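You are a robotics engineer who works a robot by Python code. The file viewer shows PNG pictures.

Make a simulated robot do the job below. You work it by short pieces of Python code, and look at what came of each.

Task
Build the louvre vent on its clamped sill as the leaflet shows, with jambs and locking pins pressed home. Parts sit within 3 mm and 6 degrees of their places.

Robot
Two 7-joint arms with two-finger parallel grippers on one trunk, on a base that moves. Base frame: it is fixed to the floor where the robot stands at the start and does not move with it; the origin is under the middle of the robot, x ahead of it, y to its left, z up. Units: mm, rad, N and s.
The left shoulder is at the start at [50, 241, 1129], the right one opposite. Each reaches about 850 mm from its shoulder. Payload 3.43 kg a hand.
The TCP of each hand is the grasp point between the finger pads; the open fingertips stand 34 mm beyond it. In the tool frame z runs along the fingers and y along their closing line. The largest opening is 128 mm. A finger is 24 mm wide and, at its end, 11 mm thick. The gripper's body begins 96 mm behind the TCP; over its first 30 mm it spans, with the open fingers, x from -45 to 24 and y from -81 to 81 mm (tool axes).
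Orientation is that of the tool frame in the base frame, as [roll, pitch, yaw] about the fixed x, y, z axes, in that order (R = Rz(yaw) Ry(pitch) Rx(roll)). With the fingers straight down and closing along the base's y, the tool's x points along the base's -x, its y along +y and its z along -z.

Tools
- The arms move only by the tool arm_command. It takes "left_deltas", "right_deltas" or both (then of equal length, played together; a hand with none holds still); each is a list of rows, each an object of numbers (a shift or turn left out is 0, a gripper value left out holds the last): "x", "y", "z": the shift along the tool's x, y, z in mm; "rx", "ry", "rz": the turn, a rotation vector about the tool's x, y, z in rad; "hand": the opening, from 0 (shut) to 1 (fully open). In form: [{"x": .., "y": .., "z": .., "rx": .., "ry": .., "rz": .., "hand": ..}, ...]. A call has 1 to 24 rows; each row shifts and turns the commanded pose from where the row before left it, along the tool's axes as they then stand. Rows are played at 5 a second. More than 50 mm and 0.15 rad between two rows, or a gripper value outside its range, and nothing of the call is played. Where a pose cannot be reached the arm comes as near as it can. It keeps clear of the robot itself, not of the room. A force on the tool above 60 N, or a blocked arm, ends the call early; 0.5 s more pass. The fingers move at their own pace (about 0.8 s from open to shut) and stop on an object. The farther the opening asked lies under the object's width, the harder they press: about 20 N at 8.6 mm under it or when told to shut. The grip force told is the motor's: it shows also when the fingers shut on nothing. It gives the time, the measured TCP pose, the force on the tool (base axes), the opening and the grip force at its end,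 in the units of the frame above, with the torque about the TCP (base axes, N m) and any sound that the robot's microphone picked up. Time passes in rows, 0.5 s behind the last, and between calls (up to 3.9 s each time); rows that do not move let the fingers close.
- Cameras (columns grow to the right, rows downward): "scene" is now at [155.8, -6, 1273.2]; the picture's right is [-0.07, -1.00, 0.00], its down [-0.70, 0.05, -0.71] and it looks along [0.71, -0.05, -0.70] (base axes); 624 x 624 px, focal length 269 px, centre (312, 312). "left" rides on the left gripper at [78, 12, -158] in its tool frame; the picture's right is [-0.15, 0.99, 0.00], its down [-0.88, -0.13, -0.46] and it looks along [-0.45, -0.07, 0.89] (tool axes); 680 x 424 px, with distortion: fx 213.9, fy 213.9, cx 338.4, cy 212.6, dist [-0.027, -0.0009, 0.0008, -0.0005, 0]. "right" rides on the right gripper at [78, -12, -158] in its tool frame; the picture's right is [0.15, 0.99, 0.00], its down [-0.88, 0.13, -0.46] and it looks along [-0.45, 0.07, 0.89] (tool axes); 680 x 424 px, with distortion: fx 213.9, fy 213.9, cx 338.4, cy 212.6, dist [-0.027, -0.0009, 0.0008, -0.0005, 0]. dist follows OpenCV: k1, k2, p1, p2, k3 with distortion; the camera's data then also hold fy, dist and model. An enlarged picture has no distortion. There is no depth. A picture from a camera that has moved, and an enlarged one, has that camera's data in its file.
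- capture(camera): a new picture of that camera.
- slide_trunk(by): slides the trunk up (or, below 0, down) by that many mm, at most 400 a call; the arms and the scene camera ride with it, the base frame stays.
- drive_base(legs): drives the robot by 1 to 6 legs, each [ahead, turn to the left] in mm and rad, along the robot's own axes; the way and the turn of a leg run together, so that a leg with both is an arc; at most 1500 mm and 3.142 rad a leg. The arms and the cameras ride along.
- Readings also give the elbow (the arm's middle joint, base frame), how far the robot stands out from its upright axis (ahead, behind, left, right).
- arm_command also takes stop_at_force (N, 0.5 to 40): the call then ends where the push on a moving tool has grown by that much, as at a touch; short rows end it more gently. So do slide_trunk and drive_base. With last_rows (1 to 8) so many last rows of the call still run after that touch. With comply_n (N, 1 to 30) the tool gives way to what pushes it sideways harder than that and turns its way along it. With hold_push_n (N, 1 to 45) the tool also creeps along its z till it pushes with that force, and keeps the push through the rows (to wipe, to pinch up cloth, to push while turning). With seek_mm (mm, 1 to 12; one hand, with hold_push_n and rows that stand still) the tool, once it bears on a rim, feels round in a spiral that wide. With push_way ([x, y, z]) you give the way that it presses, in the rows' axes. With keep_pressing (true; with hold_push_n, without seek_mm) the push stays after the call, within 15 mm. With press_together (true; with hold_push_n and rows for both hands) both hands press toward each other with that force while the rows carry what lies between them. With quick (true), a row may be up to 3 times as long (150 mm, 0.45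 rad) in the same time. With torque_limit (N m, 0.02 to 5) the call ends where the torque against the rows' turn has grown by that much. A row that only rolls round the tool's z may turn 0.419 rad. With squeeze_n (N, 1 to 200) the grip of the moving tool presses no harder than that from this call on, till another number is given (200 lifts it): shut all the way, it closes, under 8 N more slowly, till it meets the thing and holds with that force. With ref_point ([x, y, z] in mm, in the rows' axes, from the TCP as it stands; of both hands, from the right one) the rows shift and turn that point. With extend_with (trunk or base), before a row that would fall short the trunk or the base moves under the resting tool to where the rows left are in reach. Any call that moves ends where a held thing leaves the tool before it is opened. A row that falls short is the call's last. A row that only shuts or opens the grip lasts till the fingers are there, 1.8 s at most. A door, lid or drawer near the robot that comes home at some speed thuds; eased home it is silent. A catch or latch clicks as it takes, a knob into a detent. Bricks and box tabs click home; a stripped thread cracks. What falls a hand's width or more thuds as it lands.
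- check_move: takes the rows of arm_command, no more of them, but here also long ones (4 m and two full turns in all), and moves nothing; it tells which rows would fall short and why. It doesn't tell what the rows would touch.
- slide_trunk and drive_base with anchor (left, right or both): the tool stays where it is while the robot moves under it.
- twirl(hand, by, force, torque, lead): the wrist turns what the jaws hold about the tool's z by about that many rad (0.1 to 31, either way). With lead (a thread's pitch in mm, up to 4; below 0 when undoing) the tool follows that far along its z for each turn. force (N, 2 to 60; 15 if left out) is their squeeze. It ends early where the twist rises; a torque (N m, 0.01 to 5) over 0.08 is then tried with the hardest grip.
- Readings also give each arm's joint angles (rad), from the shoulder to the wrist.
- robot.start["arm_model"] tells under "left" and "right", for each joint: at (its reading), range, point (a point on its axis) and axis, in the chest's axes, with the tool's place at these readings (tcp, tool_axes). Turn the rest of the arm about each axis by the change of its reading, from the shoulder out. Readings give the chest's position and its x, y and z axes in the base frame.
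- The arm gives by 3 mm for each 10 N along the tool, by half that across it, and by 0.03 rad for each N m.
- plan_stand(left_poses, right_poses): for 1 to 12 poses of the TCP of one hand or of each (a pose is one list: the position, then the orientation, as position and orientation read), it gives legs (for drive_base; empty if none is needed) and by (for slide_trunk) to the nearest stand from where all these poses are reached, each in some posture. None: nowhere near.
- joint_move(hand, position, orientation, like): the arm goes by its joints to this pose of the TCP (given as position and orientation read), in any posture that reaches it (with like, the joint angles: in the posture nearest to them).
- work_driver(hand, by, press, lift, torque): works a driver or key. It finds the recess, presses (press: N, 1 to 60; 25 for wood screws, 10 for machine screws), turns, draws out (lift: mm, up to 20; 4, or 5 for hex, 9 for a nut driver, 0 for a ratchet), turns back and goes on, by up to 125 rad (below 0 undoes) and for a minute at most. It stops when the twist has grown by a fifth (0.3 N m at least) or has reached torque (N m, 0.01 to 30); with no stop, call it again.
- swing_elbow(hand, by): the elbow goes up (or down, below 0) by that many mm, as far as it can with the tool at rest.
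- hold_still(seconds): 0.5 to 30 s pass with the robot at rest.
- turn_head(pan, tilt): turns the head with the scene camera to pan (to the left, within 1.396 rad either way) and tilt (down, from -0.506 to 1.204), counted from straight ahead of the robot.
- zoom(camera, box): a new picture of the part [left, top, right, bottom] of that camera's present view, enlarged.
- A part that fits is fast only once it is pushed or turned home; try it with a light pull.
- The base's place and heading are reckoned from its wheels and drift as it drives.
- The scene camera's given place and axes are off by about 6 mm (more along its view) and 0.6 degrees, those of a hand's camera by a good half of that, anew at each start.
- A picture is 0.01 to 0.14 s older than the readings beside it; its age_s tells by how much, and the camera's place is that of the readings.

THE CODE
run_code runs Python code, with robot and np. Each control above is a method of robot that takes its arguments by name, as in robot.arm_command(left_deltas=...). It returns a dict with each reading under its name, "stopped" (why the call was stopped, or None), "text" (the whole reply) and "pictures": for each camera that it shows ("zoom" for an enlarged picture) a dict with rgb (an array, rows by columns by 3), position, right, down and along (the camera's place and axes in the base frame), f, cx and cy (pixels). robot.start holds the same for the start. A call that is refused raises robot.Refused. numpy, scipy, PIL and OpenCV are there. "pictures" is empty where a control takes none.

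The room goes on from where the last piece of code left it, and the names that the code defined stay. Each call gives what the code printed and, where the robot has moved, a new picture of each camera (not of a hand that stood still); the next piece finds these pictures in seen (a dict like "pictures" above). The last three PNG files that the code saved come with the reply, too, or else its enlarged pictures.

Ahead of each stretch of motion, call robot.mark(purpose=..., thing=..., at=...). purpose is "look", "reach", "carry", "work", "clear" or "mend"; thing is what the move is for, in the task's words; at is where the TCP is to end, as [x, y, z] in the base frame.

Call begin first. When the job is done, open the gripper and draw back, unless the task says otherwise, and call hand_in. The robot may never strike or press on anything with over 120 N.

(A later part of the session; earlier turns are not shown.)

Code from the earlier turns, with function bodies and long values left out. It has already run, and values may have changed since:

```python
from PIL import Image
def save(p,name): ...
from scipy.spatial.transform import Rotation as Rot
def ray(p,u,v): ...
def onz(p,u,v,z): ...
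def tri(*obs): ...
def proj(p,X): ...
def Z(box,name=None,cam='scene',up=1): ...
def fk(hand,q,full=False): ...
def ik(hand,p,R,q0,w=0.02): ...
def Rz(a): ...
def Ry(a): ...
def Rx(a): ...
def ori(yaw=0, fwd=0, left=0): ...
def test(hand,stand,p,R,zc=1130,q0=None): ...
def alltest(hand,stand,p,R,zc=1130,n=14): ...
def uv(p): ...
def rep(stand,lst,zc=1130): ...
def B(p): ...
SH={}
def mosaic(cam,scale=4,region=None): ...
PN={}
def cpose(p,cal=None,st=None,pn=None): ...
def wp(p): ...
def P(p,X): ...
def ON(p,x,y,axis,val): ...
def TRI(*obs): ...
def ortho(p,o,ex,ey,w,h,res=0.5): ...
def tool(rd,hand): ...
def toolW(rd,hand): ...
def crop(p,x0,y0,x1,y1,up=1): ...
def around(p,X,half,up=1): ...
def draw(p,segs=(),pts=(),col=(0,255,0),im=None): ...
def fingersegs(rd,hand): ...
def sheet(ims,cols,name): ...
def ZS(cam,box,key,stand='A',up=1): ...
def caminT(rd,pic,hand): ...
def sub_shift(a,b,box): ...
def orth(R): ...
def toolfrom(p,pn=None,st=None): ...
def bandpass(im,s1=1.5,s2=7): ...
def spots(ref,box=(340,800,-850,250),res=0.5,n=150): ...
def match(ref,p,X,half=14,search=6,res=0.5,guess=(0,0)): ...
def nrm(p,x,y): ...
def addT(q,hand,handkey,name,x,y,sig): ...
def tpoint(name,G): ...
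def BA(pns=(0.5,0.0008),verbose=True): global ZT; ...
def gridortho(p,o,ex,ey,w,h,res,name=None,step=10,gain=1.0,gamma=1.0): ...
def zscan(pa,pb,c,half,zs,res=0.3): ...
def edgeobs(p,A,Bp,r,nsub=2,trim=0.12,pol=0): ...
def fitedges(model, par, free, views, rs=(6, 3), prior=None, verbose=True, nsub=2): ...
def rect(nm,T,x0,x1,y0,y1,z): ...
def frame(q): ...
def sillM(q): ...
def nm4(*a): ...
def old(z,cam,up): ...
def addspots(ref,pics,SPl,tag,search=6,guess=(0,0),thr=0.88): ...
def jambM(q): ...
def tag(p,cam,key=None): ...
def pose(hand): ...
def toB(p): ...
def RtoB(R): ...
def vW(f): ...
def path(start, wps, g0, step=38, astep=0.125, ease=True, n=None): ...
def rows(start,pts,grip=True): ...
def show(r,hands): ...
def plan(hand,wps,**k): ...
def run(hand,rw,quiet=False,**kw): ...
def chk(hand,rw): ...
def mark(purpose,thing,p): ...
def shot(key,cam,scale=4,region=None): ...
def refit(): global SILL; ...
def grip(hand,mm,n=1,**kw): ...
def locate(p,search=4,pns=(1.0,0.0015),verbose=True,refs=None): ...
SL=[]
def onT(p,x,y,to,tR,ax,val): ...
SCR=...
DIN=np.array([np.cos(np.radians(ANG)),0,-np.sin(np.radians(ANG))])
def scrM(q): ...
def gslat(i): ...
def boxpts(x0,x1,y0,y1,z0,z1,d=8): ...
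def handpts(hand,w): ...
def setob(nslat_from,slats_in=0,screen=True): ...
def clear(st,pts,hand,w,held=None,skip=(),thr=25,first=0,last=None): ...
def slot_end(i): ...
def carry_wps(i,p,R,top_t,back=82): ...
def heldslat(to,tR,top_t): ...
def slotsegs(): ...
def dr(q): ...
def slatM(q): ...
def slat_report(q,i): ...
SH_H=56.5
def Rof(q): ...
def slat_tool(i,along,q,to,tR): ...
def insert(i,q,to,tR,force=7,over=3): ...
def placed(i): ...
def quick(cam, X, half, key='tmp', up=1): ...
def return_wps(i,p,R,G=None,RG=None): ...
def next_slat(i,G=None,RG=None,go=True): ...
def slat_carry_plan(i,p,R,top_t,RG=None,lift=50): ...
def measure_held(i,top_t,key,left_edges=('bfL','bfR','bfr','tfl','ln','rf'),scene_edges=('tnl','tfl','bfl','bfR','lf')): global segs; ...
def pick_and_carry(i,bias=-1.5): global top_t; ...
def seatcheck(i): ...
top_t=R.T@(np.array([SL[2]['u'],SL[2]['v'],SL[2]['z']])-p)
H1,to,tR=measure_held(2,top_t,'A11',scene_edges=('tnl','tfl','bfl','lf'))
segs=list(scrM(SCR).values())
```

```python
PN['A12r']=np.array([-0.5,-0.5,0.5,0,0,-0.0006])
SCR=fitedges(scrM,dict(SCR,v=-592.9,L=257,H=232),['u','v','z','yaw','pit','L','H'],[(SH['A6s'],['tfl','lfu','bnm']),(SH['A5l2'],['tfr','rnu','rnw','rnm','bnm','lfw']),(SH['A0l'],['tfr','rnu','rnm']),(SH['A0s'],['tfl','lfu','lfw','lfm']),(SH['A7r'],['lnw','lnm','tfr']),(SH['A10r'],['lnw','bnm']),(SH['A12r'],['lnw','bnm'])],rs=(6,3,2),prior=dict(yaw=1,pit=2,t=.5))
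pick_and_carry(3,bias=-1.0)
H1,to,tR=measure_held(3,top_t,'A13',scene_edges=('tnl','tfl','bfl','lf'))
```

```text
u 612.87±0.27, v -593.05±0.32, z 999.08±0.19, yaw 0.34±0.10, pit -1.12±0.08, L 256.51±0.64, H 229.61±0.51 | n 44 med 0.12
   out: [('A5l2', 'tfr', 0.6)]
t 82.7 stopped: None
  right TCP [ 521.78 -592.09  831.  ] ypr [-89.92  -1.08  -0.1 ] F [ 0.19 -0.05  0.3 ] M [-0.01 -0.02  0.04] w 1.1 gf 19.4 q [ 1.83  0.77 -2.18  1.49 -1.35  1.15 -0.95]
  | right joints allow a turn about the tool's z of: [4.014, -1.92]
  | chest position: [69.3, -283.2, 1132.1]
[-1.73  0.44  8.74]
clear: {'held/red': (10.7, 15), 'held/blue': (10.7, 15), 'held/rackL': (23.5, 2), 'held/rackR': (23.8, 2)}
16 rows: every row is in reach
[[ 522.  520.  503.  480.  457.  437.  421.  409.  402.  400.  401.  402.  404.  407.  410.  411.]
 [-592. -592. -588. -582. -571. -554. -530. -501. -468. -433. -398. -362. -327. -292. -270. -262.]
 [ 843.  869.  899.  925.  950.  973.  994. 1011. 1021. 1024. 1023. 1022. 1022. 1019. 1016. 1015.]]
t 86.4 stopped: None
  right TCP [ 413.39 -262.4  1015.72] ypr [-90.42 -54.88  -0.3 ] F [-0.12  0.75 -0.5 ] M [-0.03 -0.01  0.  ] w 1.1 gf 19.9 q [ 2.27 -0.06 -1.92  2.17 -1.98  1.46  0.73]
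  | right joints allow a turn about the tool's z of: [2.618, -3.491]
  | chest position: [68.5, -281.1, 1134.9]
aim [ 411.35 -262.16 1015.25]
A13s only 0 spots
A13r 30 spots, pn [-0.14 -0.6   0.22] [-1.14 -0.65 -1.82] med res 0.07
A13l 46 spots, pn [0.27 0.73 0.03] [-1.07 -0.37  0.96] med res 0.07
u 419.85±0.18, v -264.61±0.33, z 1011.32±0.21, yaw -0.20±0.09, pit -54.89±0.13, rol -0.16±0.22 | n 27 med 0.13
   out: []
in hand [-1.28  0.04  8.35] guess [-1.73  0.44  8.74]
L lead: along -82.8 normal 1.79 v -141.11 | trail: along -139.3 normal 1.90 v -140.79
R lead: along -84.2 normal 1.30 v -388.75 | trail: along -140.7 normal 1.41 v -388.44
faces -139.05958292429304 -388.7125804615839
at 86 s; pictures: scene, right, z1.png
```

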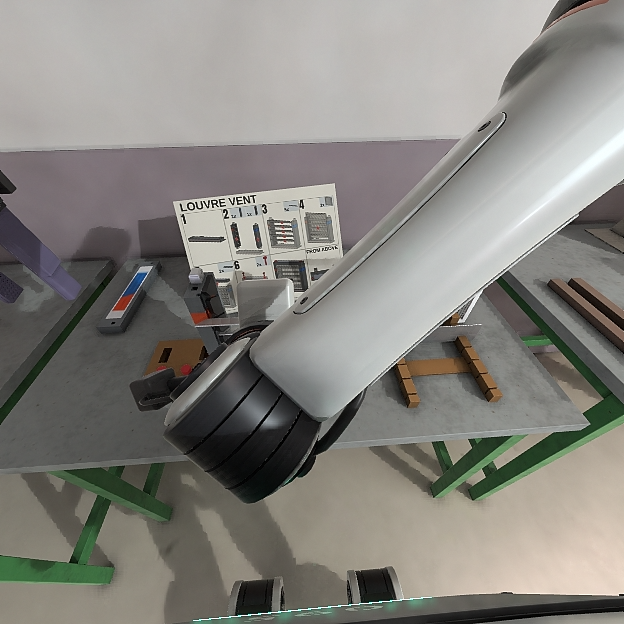

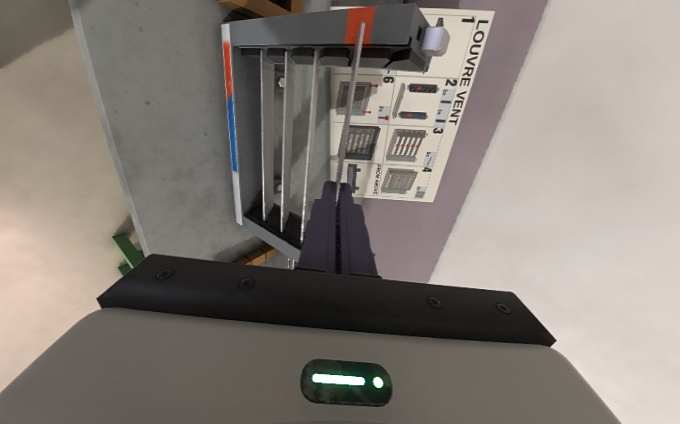

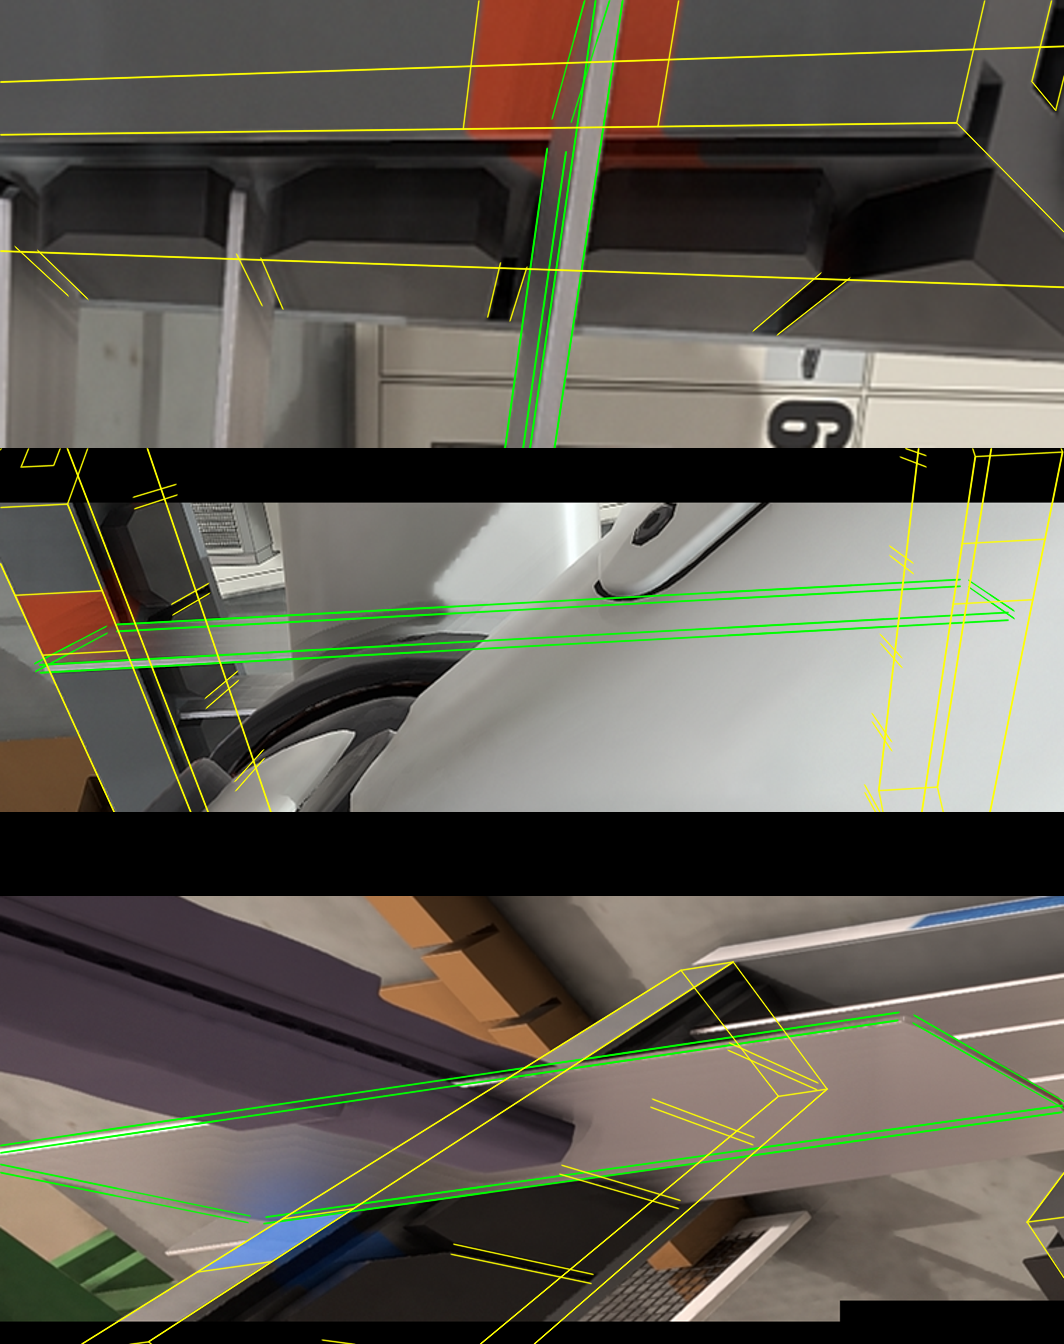

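```python
r=insert(3,H1,to,tR)
seatcheck(3)
# last slat: its slot lets it lean 5.4 deg toward the robot
for th,dep in ((6,18),(7,18),(8,18),(7,22)):
    RG=ori(-90.1,th); top=np.array([555.0,SL[4]['v'],822.1]); G=top+RG[:,2]*(dep-33.8)
    X=handpts('right',18)['body']@RG.T+G; X=X[X[:,2]<1003]; front=SCR['u']-2+(999-X[:,2])*np.tan(np.radians(1.12))
    print(th,dep,G,'clearance to screen %.1f'%(front-X[:,0]).min())
```

```text
t 90.4 stopped: None
  right TCP [ 480.49 -261.99  966.73] ypr [-89.91 -54.76   0.05] F [-3.52 -2.93  1.7 ] M [-0.08  0.02 -0.15] w 1.1 gf 20.2 q [ 2.12 -0.06 -2.1   2.   -2.17  1.33  0.68]
  | right joints allow a turn about the tool's z of: [2.967, -1.222]
  | chest position: [68.8, -282.9, 1135.4]
lead along -0.5, normal shift -1.6, v shift 0.4 F along -3.9
6 18 [ 553.35 -592.74  837.81] clearance to screen 3.0
7 18 [ 553.07 -592.74  837.78] clearance to screen 5.1
8 18 [ 552.8  -592.74  837.75] clearance to screen 7.1
7 22 [ 553.56 -592.74  833.81] clearance to screen 4.7
at 90 s; pictures: scene, right, z1.png
```

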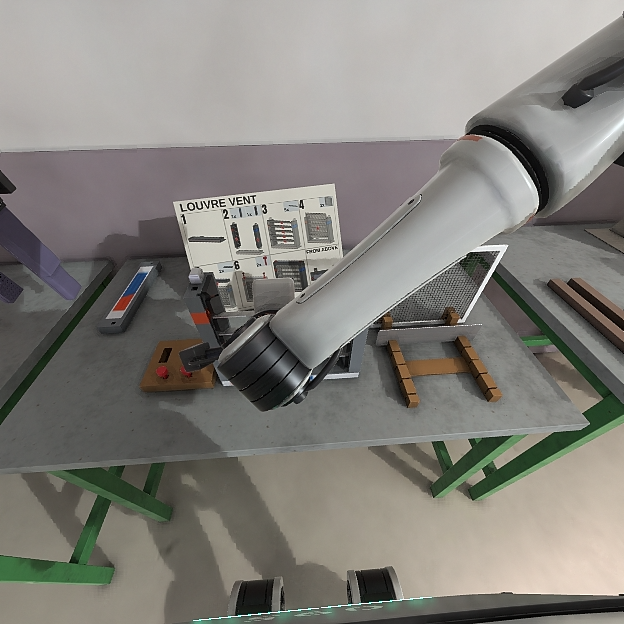

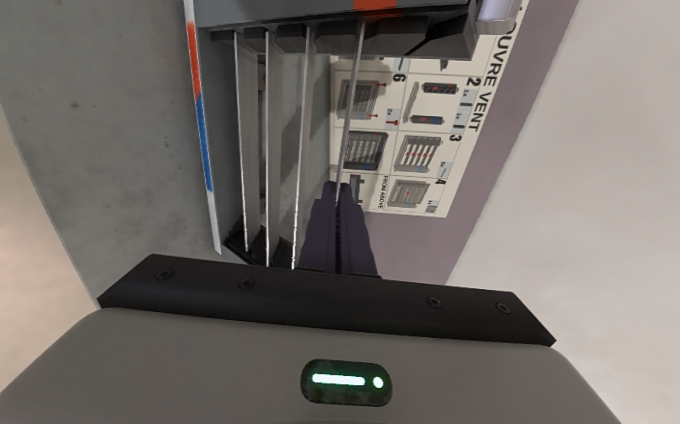

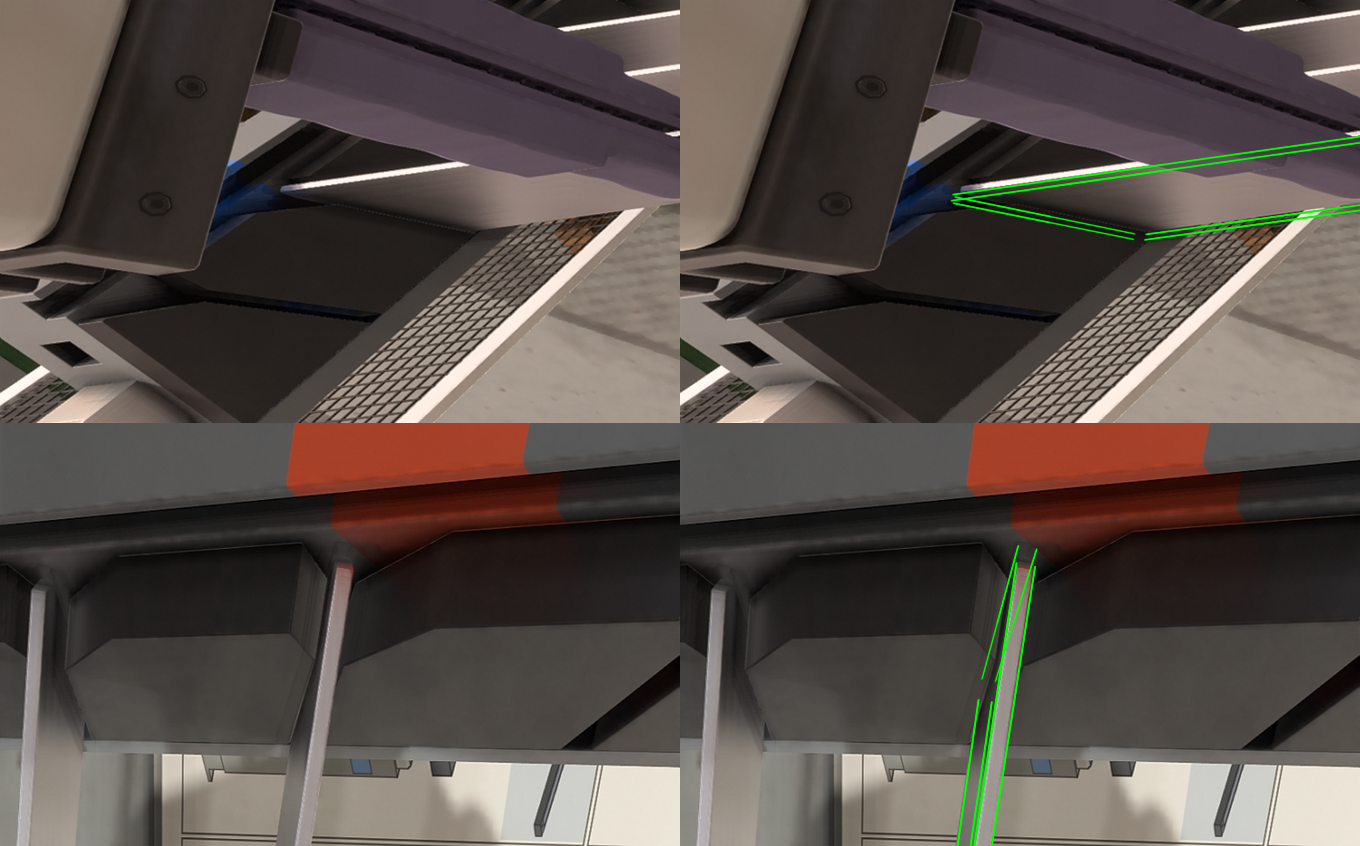

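```python
RG=ori(-90.1,7.5); top5=np.array([555.0,SL[4]['v'],822.1]); G5=top5+RG[:,2]*(20-33.8)
def return_wps(i,p,R,G=None,RG=None):
    mid=np.array([408,-490,985.])
    return G,[(p-DIN*64,R,None,30),(mid,ori(-90,28),None,70),(G-RG[:,2]*80,RG,None,30),(G-RG[:,2]*12,RG,None,4),(G,RG)]
next_slat(4,G5,RG)
```

```text
clear: {'fing/blue': (20.6, 4), 'fing/slat4': (2.8, 14), 'body/screen': (3.9, 14)}
15 rows: every row is in reach
t 95.0 stopped: None
  right TCP [ 554.74 -593.26  834.64] ypr [-90.06  -7.59   0.02] F [0.  0.  0.1] M [-0.03  0.02 -0.01] w 18.2 gf 0.1 q [ 1.79  0.76 -2.14  1.45 -1.43  1.08 -0.94]
  | right joints allow a turn about the tool's z of: [4.014, -1.92]
  | chest position: [69.4, -282.6, 1136.6]
aim [ 553.2  -592.74  835.78]
at 95 s; pictures: scene, right
```

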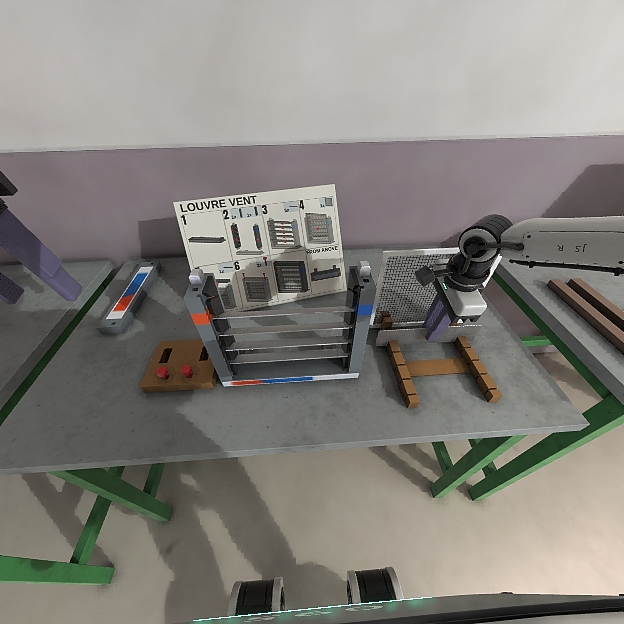

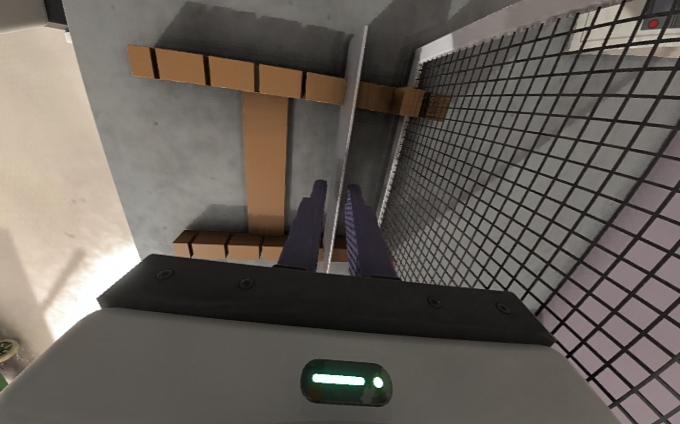

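```python
shot('A14s','scene',5,(180,245,470,400)); locate(SH['A14s'])
q=around(SH['A14s'],(500,-264,900),(400,310),1.4); Image.fromarray(draw(q,[s for i in range(4) for k,s in slatM(placed(i)).items() if k in('tn','tf','bf')]+[scrM(SCR)[k] for k in ('tf','lf')])).save('z1.png')
r=grip('right',0)
p,R=pose('right'); top_t=R.T@(np.array([556.0,SL[4]['v'],SL[4]['z']])-p); top_t[0]-=0.8; print(top_t)
rw,pre,fin=slat_carry_plan(4,p,R,top_t,lift=52)
```

```text
A14s 5 spots, pn [-2.16 -1.51  3.48] [-1.24 -0.75  8.12] med res 0.22
t 95.8 stopped: None
  right TCP [ 553.72 -593.75  835.99] ypr [-90.06  -6.9    0.07] F [-3.37  0.13  0.4 ] M [-0.02  0.43 -0.02] w 1.8 gf 19.9 q [ 1.79  0.76 -2.14  1.44 -1.42  1.09 -0.95]
  | right joints allow a turn about the tool's z of: [4.014, -1.92]
  | chest position: [69.2, -282.7, 1136.6]
[ 0.2   0.61 13.96]
clear: {'body/screen': (12.0, 2), 'held/red': (11.6, 16), 'held/blue': (11.6, 16), 'held/rackL': (24.4, 2), 'held/rackR': (24.2, 2)}
17 rows: every row is in reach
[[ 552.  549.  532.  508.  485.  463.  443.  426.  412.  402.  399.  399.  399.  400.  403.  406.  407.]
 [-594. -594. -591. -586. -580. -569. -552. -530. -505. -473. -437. -401. -366. -330. -294. -272. -264.]
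 [ 848.  875.  906.  932.  959.  985. 1010. 1033. 1053. 1066. 1071. 1070. 1069. 1069. 1066. 1063. 1062.]]
at 96 s; pictures: scene, right, z1.png
```

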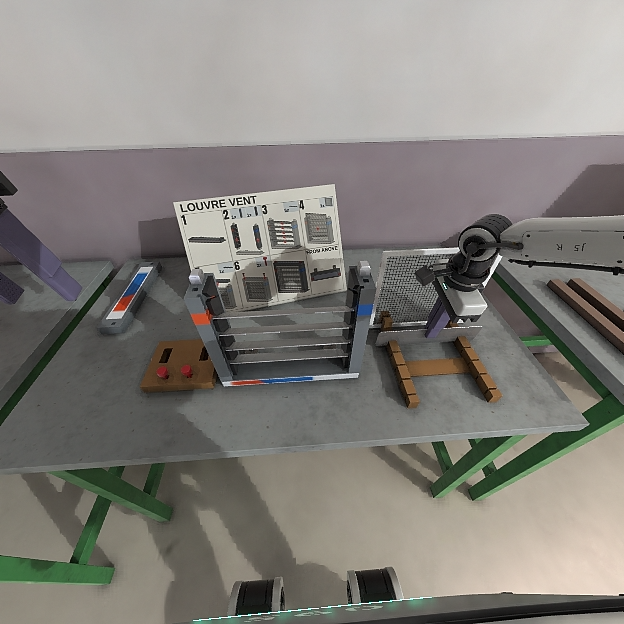

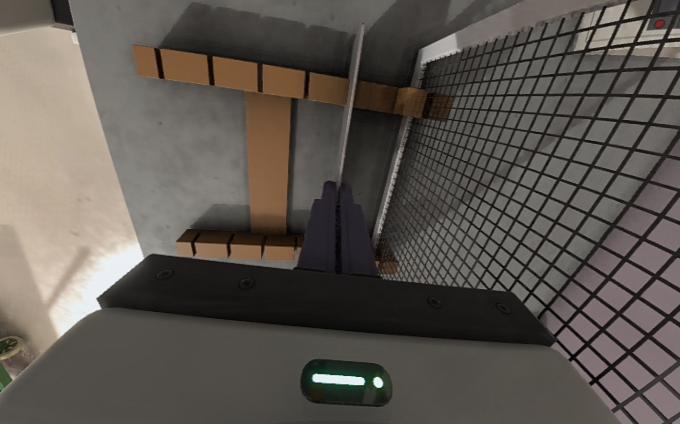

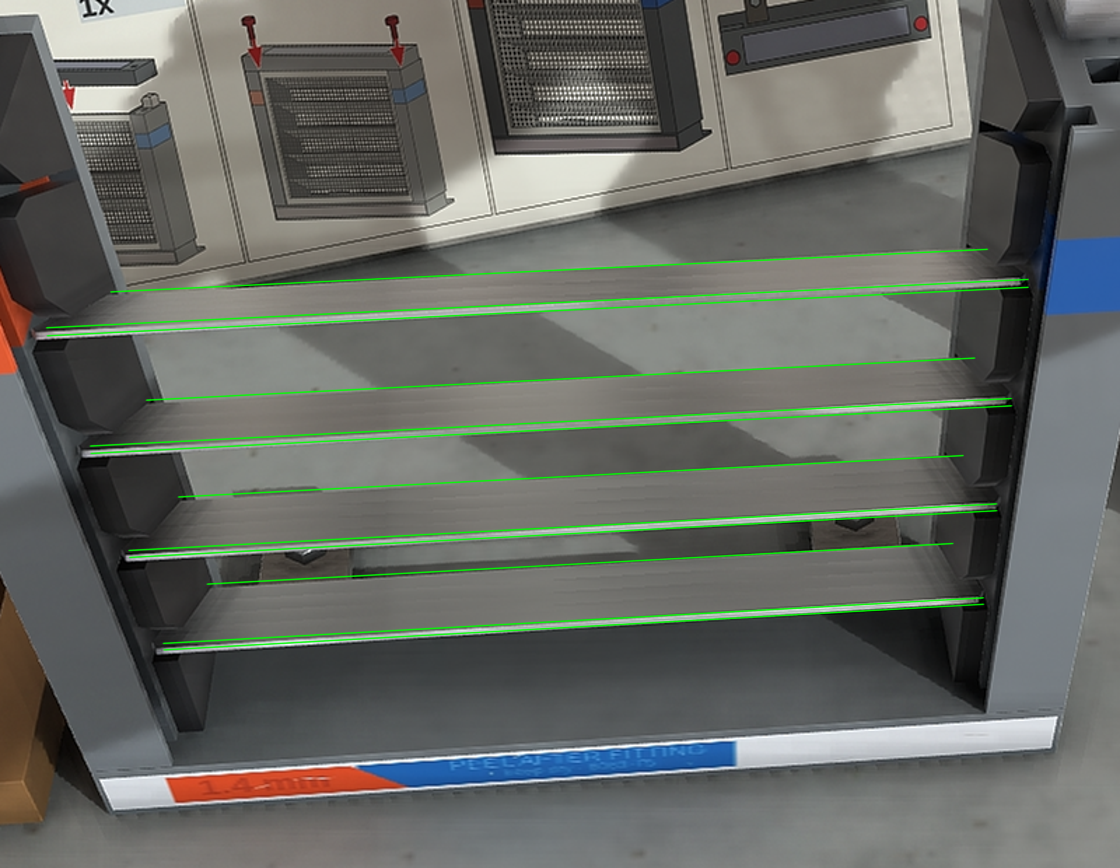

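```python
mark('carry','slat',fin)
Re=Ry(1.0)@R
pts=[(p+[-1.2,0,2.5],Re,0),(p+[-1.8,0,7],Re,0),(p+[-2.4,0,12],Re,0)]
r=run('right',rows((p,R),pts,False),stop_at_force=22)
```

```text
t 96.9 stopped: None
  right TCP [ 552.13 -591.95  847.66] ypr [-89.82  -6.67   0.03] F [-1.55 -0.02 -0.5 ] M [0.03 0.18 0.02] w 1.1 gf 20.1 q [ 1.81  0.76 -2.13  1.45 -1.41  1.12 -0.95]
  | right joints allow a turn about the tool's z of: [4.014, -1.92]
  | chest position: [69.5, -282.8, 1136.8]
at 97 s; pictures: scene, right
```

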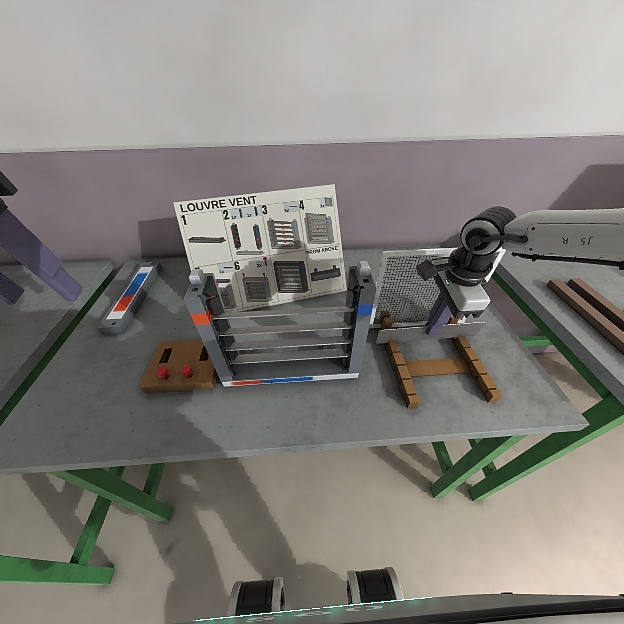

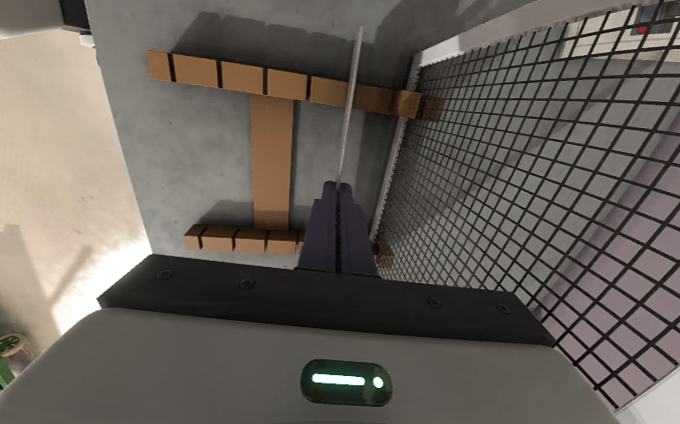

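```python
shot('A15s','scene',6,(365,300,500,360)); shot('A15r','right',4,(260,0,430,200)); shot('A15l','left',6,(0,170,180,260))
PN['A15s']=PN['A7s'].copy(); PN['A15r']=np.array([-0.5,-0.5,0.5,0,0,-0.0006]); PN['A15l']=PN['A13l'].copy()
to,tR=toolfrom(SH['A15r']); H0=heldslat(to,tR,top_t); H0.update(H=SH_H,c=2,L=247.65); print({k:round(v,2) for k,v in H0.items()})
segs=list(slatM(H0).values())
a=draw(around(SH['A15s'],(558,-592,810),(380,120),1.5),segs); b=draw(around(SH['A15r'],(556,-480,825),(120,120),2),segs)
sheet([a,b],1,'z1.png')
```

```text
{'u': np.float64(553.09), 'v': np.float64(-592.13), 'z': np.float64(834.29), 'yaw': np.float64(0.14), 'pit': np.float64(-6.67), 'rol': np.float64(0.01), 't': 2, 'L': 247.65, 'H': 56.5, 'c': 2}
at 97 s; pictures: z1.png
```

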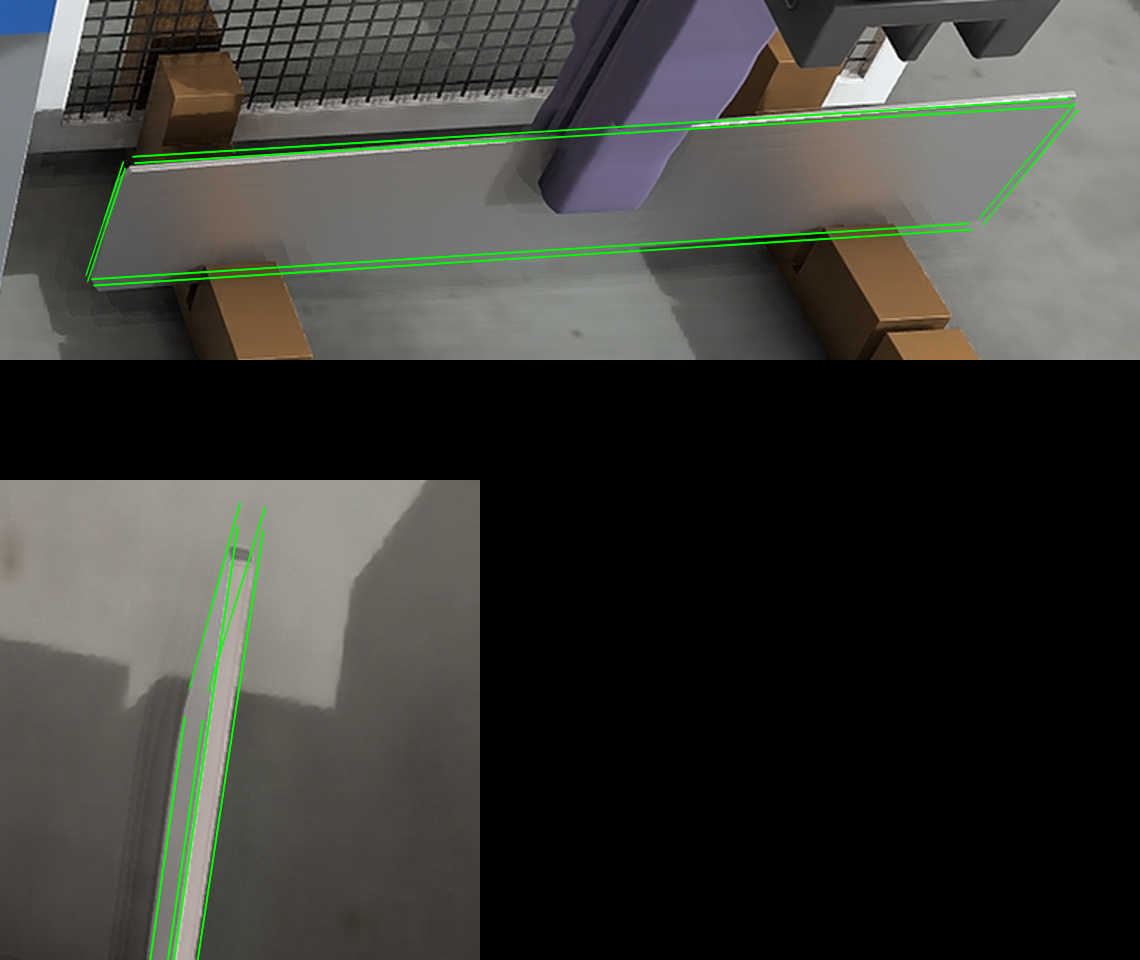

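```python
H0.update(rol=-2.0,z=H0['z']-0.8,v=H0['v']-0.3)
H5=fitedges(slatM,H0,['u','v','z','yaw','pit','rol'],[(SH['A15r'],['tnL','tfL','bnL','ln']),(SH['A15s'],['tnl','tfl','tfr','tnr','lf','rn'])],rs=(2.5,1.5),prior=dict(yaw=.5,pit=.5,rol=2,u=1,z=2,v=2))
segs=list(slatM(H5).values())
a=draw(around(SH['A15s'],(558,-592,810),(380,120),1.5),segs); b=draw(around(SH['A15r'],(556,-480,825),(120,90),2),segs)
sheet([a,b],1,'z1.png')
o_t=tR.T@(np.array([H5['u'],H5['v'],H5['z']])-to); R_t=tR.T@Rof(H5); print(o_t,Rot.from_matrix(R_t@np.array([[0,1,0],[1,0,0],[0,0,-1]]).T).as_rotvec()*57.3)
pre,Rpre=slat_tool(4,-84,H5,to,tR); fin=slat_tool(4,0,H5,to,tR)[0]
p,R=to,tR; zmid=pre[2]+10; a=p+[-3,0,44]
wps=[(a,R,None,18),(np.array([p[0]-(p[0]-400)*.62,p[1]+18,a[2]+(zmid-a[2])*.55]),ori(-90,14),None,60),(np.array([398,-490,zmid]),ori(-90,28),None,60),(pre+[-7,-45,6],Ry(3)@Rpre,None,30),(pre,Rpre)]
pts=path((p,R),wps,0,step=36); setob(5)
held=boxpts(-1,1,-124,124,-SH_H,0,5)@R_t.T+o_t
clear((p,R),pts,'right',2,held,first=1); rw=rows((p,R),pts,False); chk('right',rw); print(np.array([a[0] for a in pts]).T.round())
```

```text
u 553.33±0.15, v -591.58±0.18, z 833.79±0.23, yaw 0.23±0.06, pit -6.44±0.18, rol -1.63±0.12 | n 20 med 0.04
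   out: [('A15s', 'tfr', 1.5)]
[ 0.74  0.17 14.49] [ 0.22 -1.62 -0.1 ]
clear: {'body/screen': (5.6, 1), 'held/red': (11.6, 16), 'held/blue': (11.6, 16), 'held/rackL': (5.1, 1), 'held/rackR': (9.9, 1)}
17 rows: every row is in reach
[[ 551.  548.  528.  505.  481.  460.  441.  424.  410.  402.  399.  399.  399.  400.  402.  405.  407.]
 [-592. -592. -588. -584. -578. -566. -549. -527. -501. -469. -434. -399. -364. -329. -294. -273. -265.]
 [ 860.  886.  914.  940.  966.  991. 1015. 1037. 1055. 1067. 1071. 1070. 1070. 1069. 1066. 1063. 1062.]]
at 97 s; pictures: scene, z1.png
```

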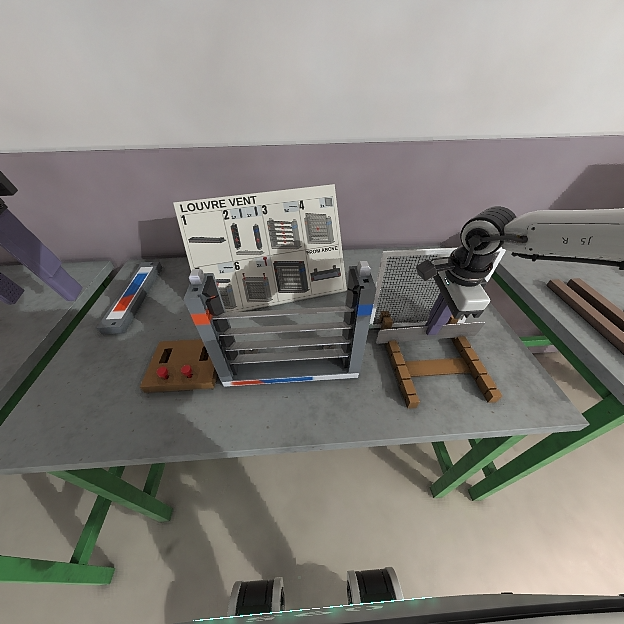

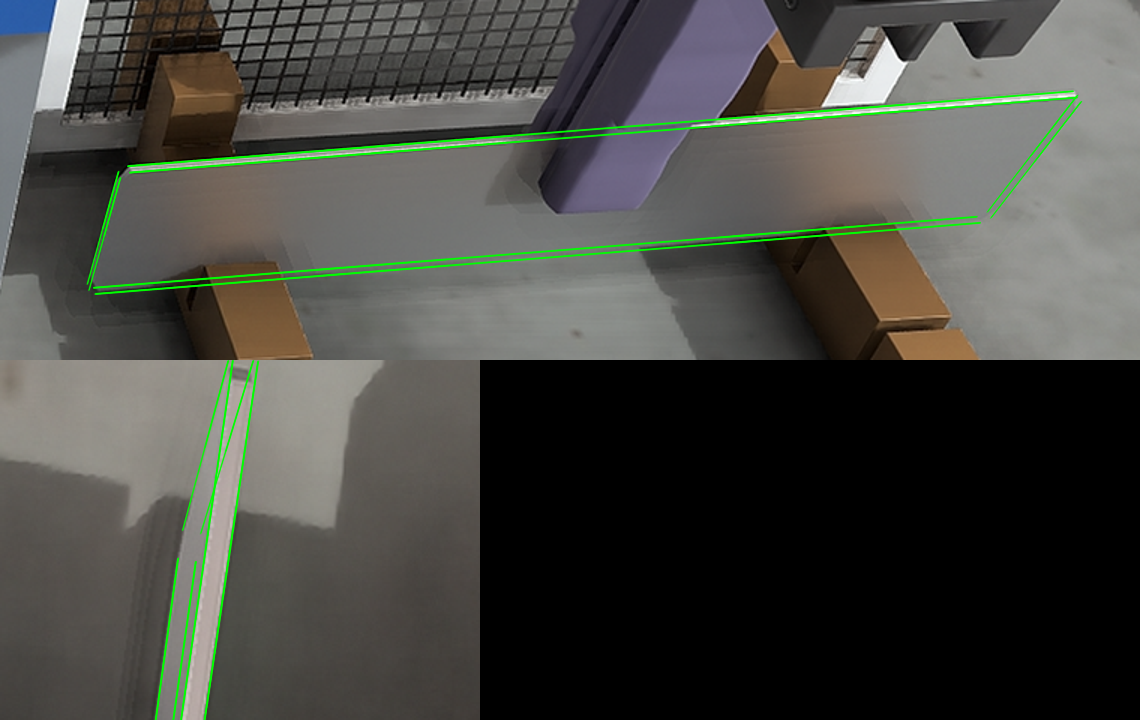

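```python
pre,Rpre=slat_tool(4,-88,H5,to,tR); a=p+[-5,0,44]
wps=[(a,R,None,18),(np.array([p[0]-(p[0]-400)*.62,p[1]+18,a[2]+(zmid-a[2])*.55]),ori(-90,14),None,60),(np.array([396,-490,zmid]),ori(-90,28),None,60),(pre+[-6,-45,5],Ry(3)@Rpre,None,30),(pre,Rpre)]
pts=[(p+[-1.5,0,6],R,0)]+path((p+[-1.5,0,6],R),wps,0,step=36); rw=rows((p,R),pts,False); chk('right',rw)
r=run('right',rw)
_hs=heldslat
def heldslat(to,tR,top_t):
    o=to+tR@o_t; y,pit,rol=Rot.from_matrix(tR@R_t).as_euler('ZYX',degrees=True)
    return dict(u=o[0],v=o[1],z=o[2],yaw=y,pit=pit,rol=rol,t=2,L=247.65,H=SH_H,c=2)
H1,to,tR=measure_held(4,o_t,'A16',left_edges=('bfL','bfR','tfl','ln','bfl'),scene_edges=('tnl','tfl','bfl','lf'))
```

```text
18 rows: every row is in reach
t 100.9 stopped: None
  right TCP [ 405.43 -264.4  1064.76] ypr [-88.6  -55.17   2.32] F [-0.51 -0.39 -1.6 ] M [0.04 0.03 0.  ] w 1.1 gf 20.3 q [ 2.4   0.03 -1.84  2.19 -1.86  1.41  0.63]
  | right joints allow a turn about the tool's z of: [2.618, -3.665]
  | chest position: [68.7, -281.4, 1129.0]
A16s only 0 spots
A16r 29 spots, pn [ 0.68 -0.24  0.04] [-0.51  0.31  1.39] med res 0.09
A16l 57 spots, pn [ 0.13 -0.5  -1.53] [-0.02 -0.28 -0.93] med res 0.10
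u 416.88±0.35, v -264.16±0.39, z 1057.50±0.43, yaw -0.72±0.19, pit -54.57±0.14, rol -0.01±0.43 | n 20 med 0.06
   out: [('A16s', 'lf', -0.5)]
in hand [ 0.18  0.19 13.01] guess [ 0.74  0.17 14.49]
L lead: along -85.9 normal 2.21 v -140.94 | trail: along -142.4 normal 2.64 v -140.34
R lead: along -88.5 normal 0.41 v -388.57 | trail: along -145.0 normal 0.84 v -387.97
faces -139.05958292429304 -388.7125804615839
at 101 s; pictures: scene, right, z1.png
```

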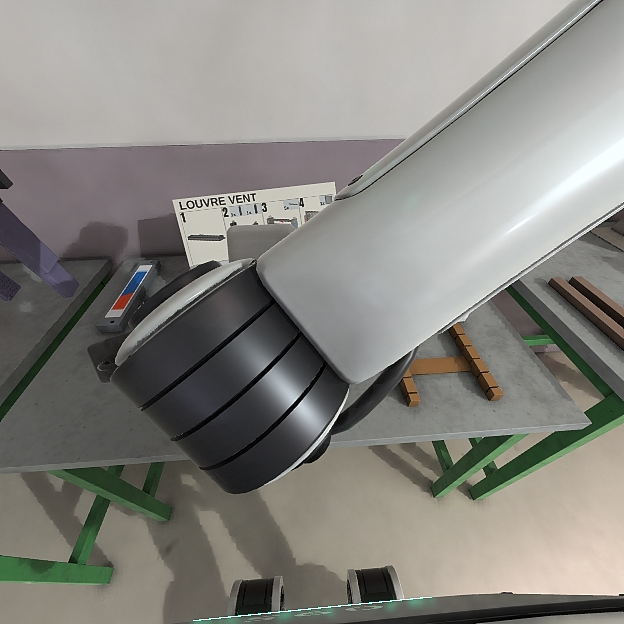

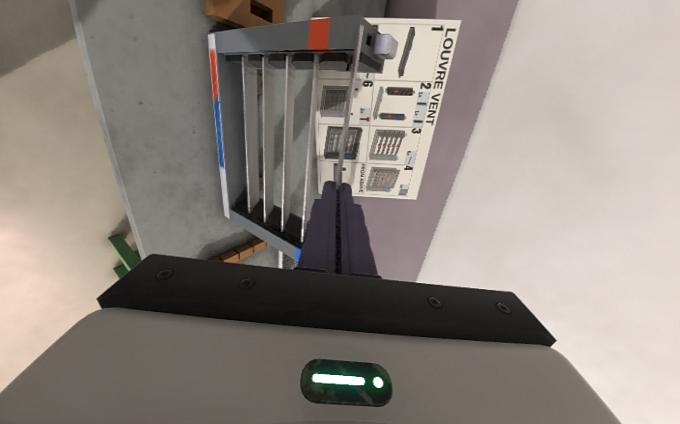

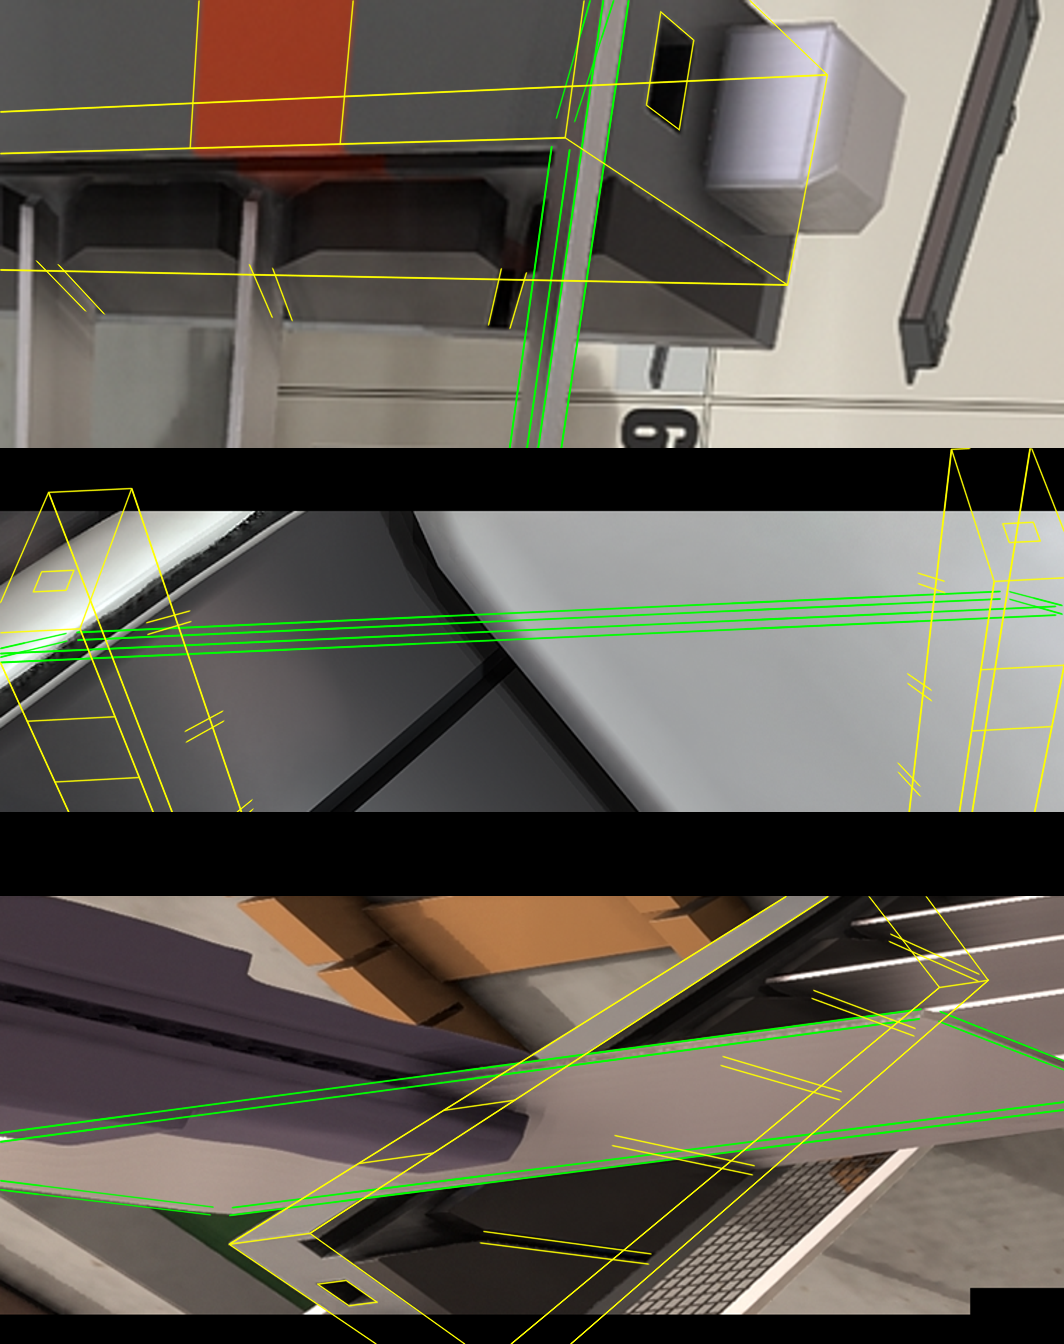

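```python
H2=fitedges(slatM,H1,['u','v','z','yaw','pit','rol'],[(SH['A16r'],['tnL','tfL','bnL','ln']),(SH['A16l'],['bfL','bfR','bfr','tnl','ln','rf'])],rs=(2.5,1.5),prior=dict(yaw=1,pit=.5,rol=1,u=2,z=2,v=2))
print('in hand',tR.T@(np.array([H2['u'],H2['v'],H2['z']])-to)); slat_report(H2,4)
segs=list(slatM(H2).values()); T=frame(H2)
sheet([draw(around(SH['A16l'],T(0,s*110,-28),(170,75),3.2),segs) for s in (1,-1)]+[draw(around(SH['A16r'],T(0,112,-28),(170,75),3.2),segs)],1,'z1.png')
```

```text
u 417.13±0.24, v -264.04±0.45, z 1057.07±0.24, yaw -0.94±0.08, pit -54.55±0.15, rol 0.46±0.23 | n 19 med 0.06
   out: []
in hand [ 0.29 -0.02 13.45]
L lead: along -86.1 normal 2.26 v -140.53 | trail: along -142.6 normal 2.70 v -140.22
R lead: along -87.4 normal -0.09 v -388.16 | trail: along -143.9 normal 0.35 v -387.85
faces -139.05958292429304 -388.7125804615839
at 101 s; pictures: z1.png
```

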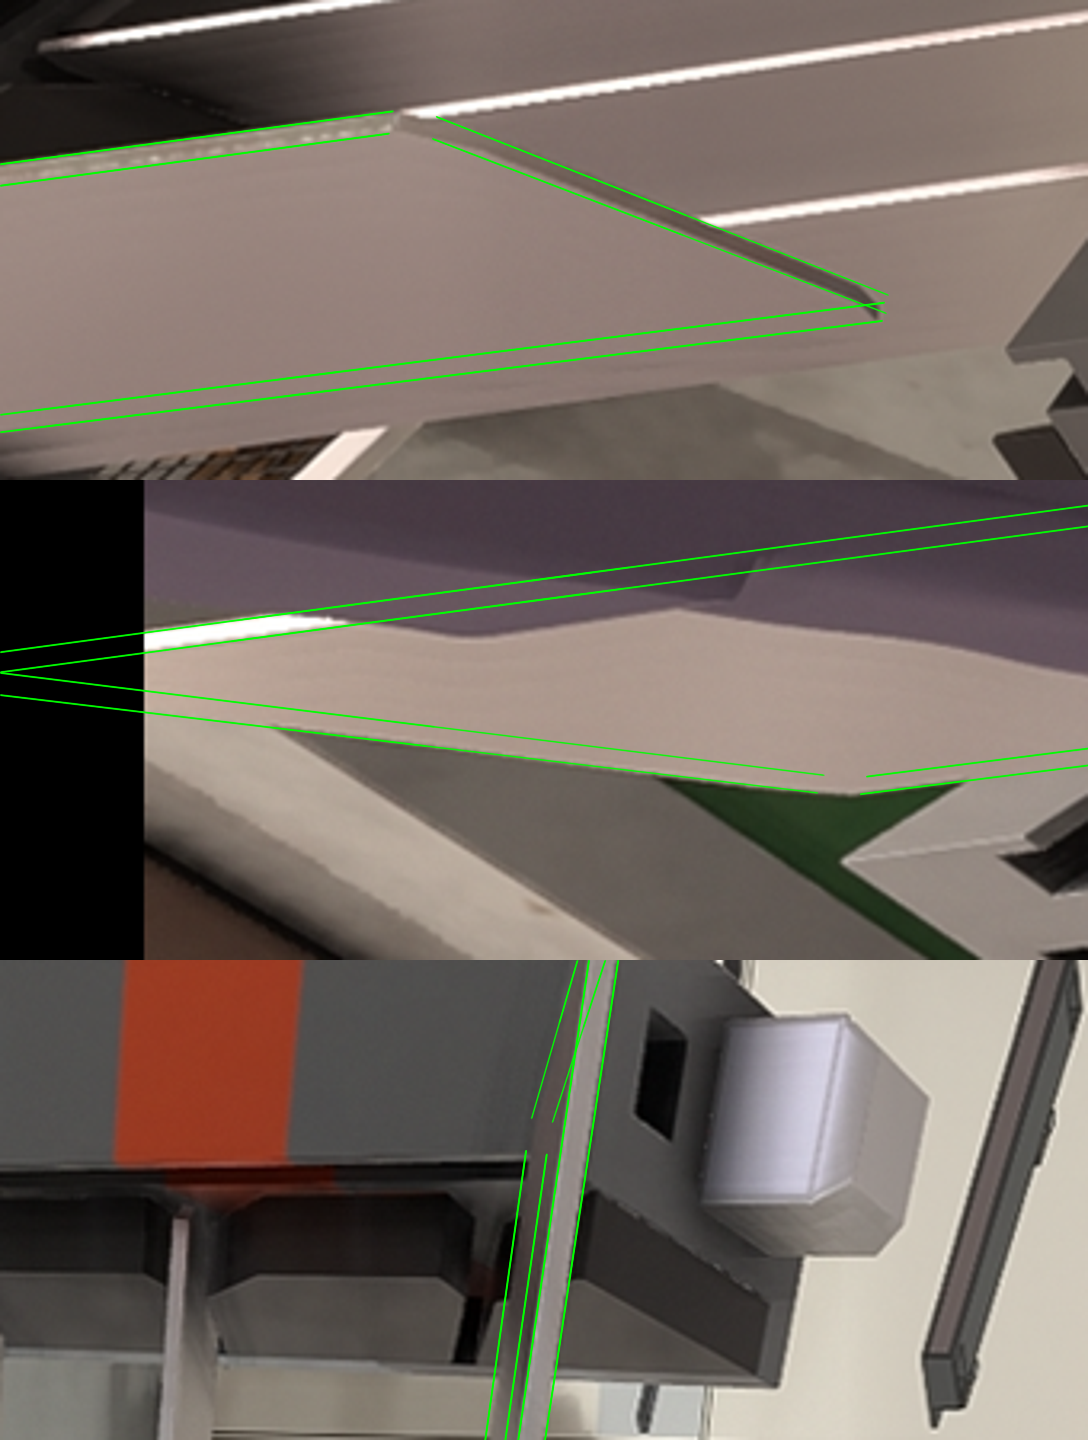

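```python
r=insert(4,H2,to,tR,over=4)
seatcheck(4)
```

```text
t 105.5 stopped: stopped in row 19 (right hand): the force on the tool changed by as much as was asked; the commanded pose now lies on the row's line, as far along as the tool got
  right TCP [ 475.39 -263.54 1012.65] ypr [-87.46 -55.51   2.95] F [-1.21  0.1  -0.2 ] M [ 0.05  0.01 -0.03] w 1.1 gf 20.0 q [ 2.25  0.01 -2.04  2.05 -2.08  1.29  0.6 ]
  | right joints allow a turn about the tool's z of: [3.142, -2.793]
  | chest position: [69.7, -282.2, 1128.5]
  | stopped in row 19 (right hand): the force on the tool changed by as much as was asked; the commanded pose now lies on the row's line, as far along as the tool got
lead along 0.4, normal shift -2.6, v shift 0.9 F along -0.9
at 105 s; pictures: scene, right, z1.png
```

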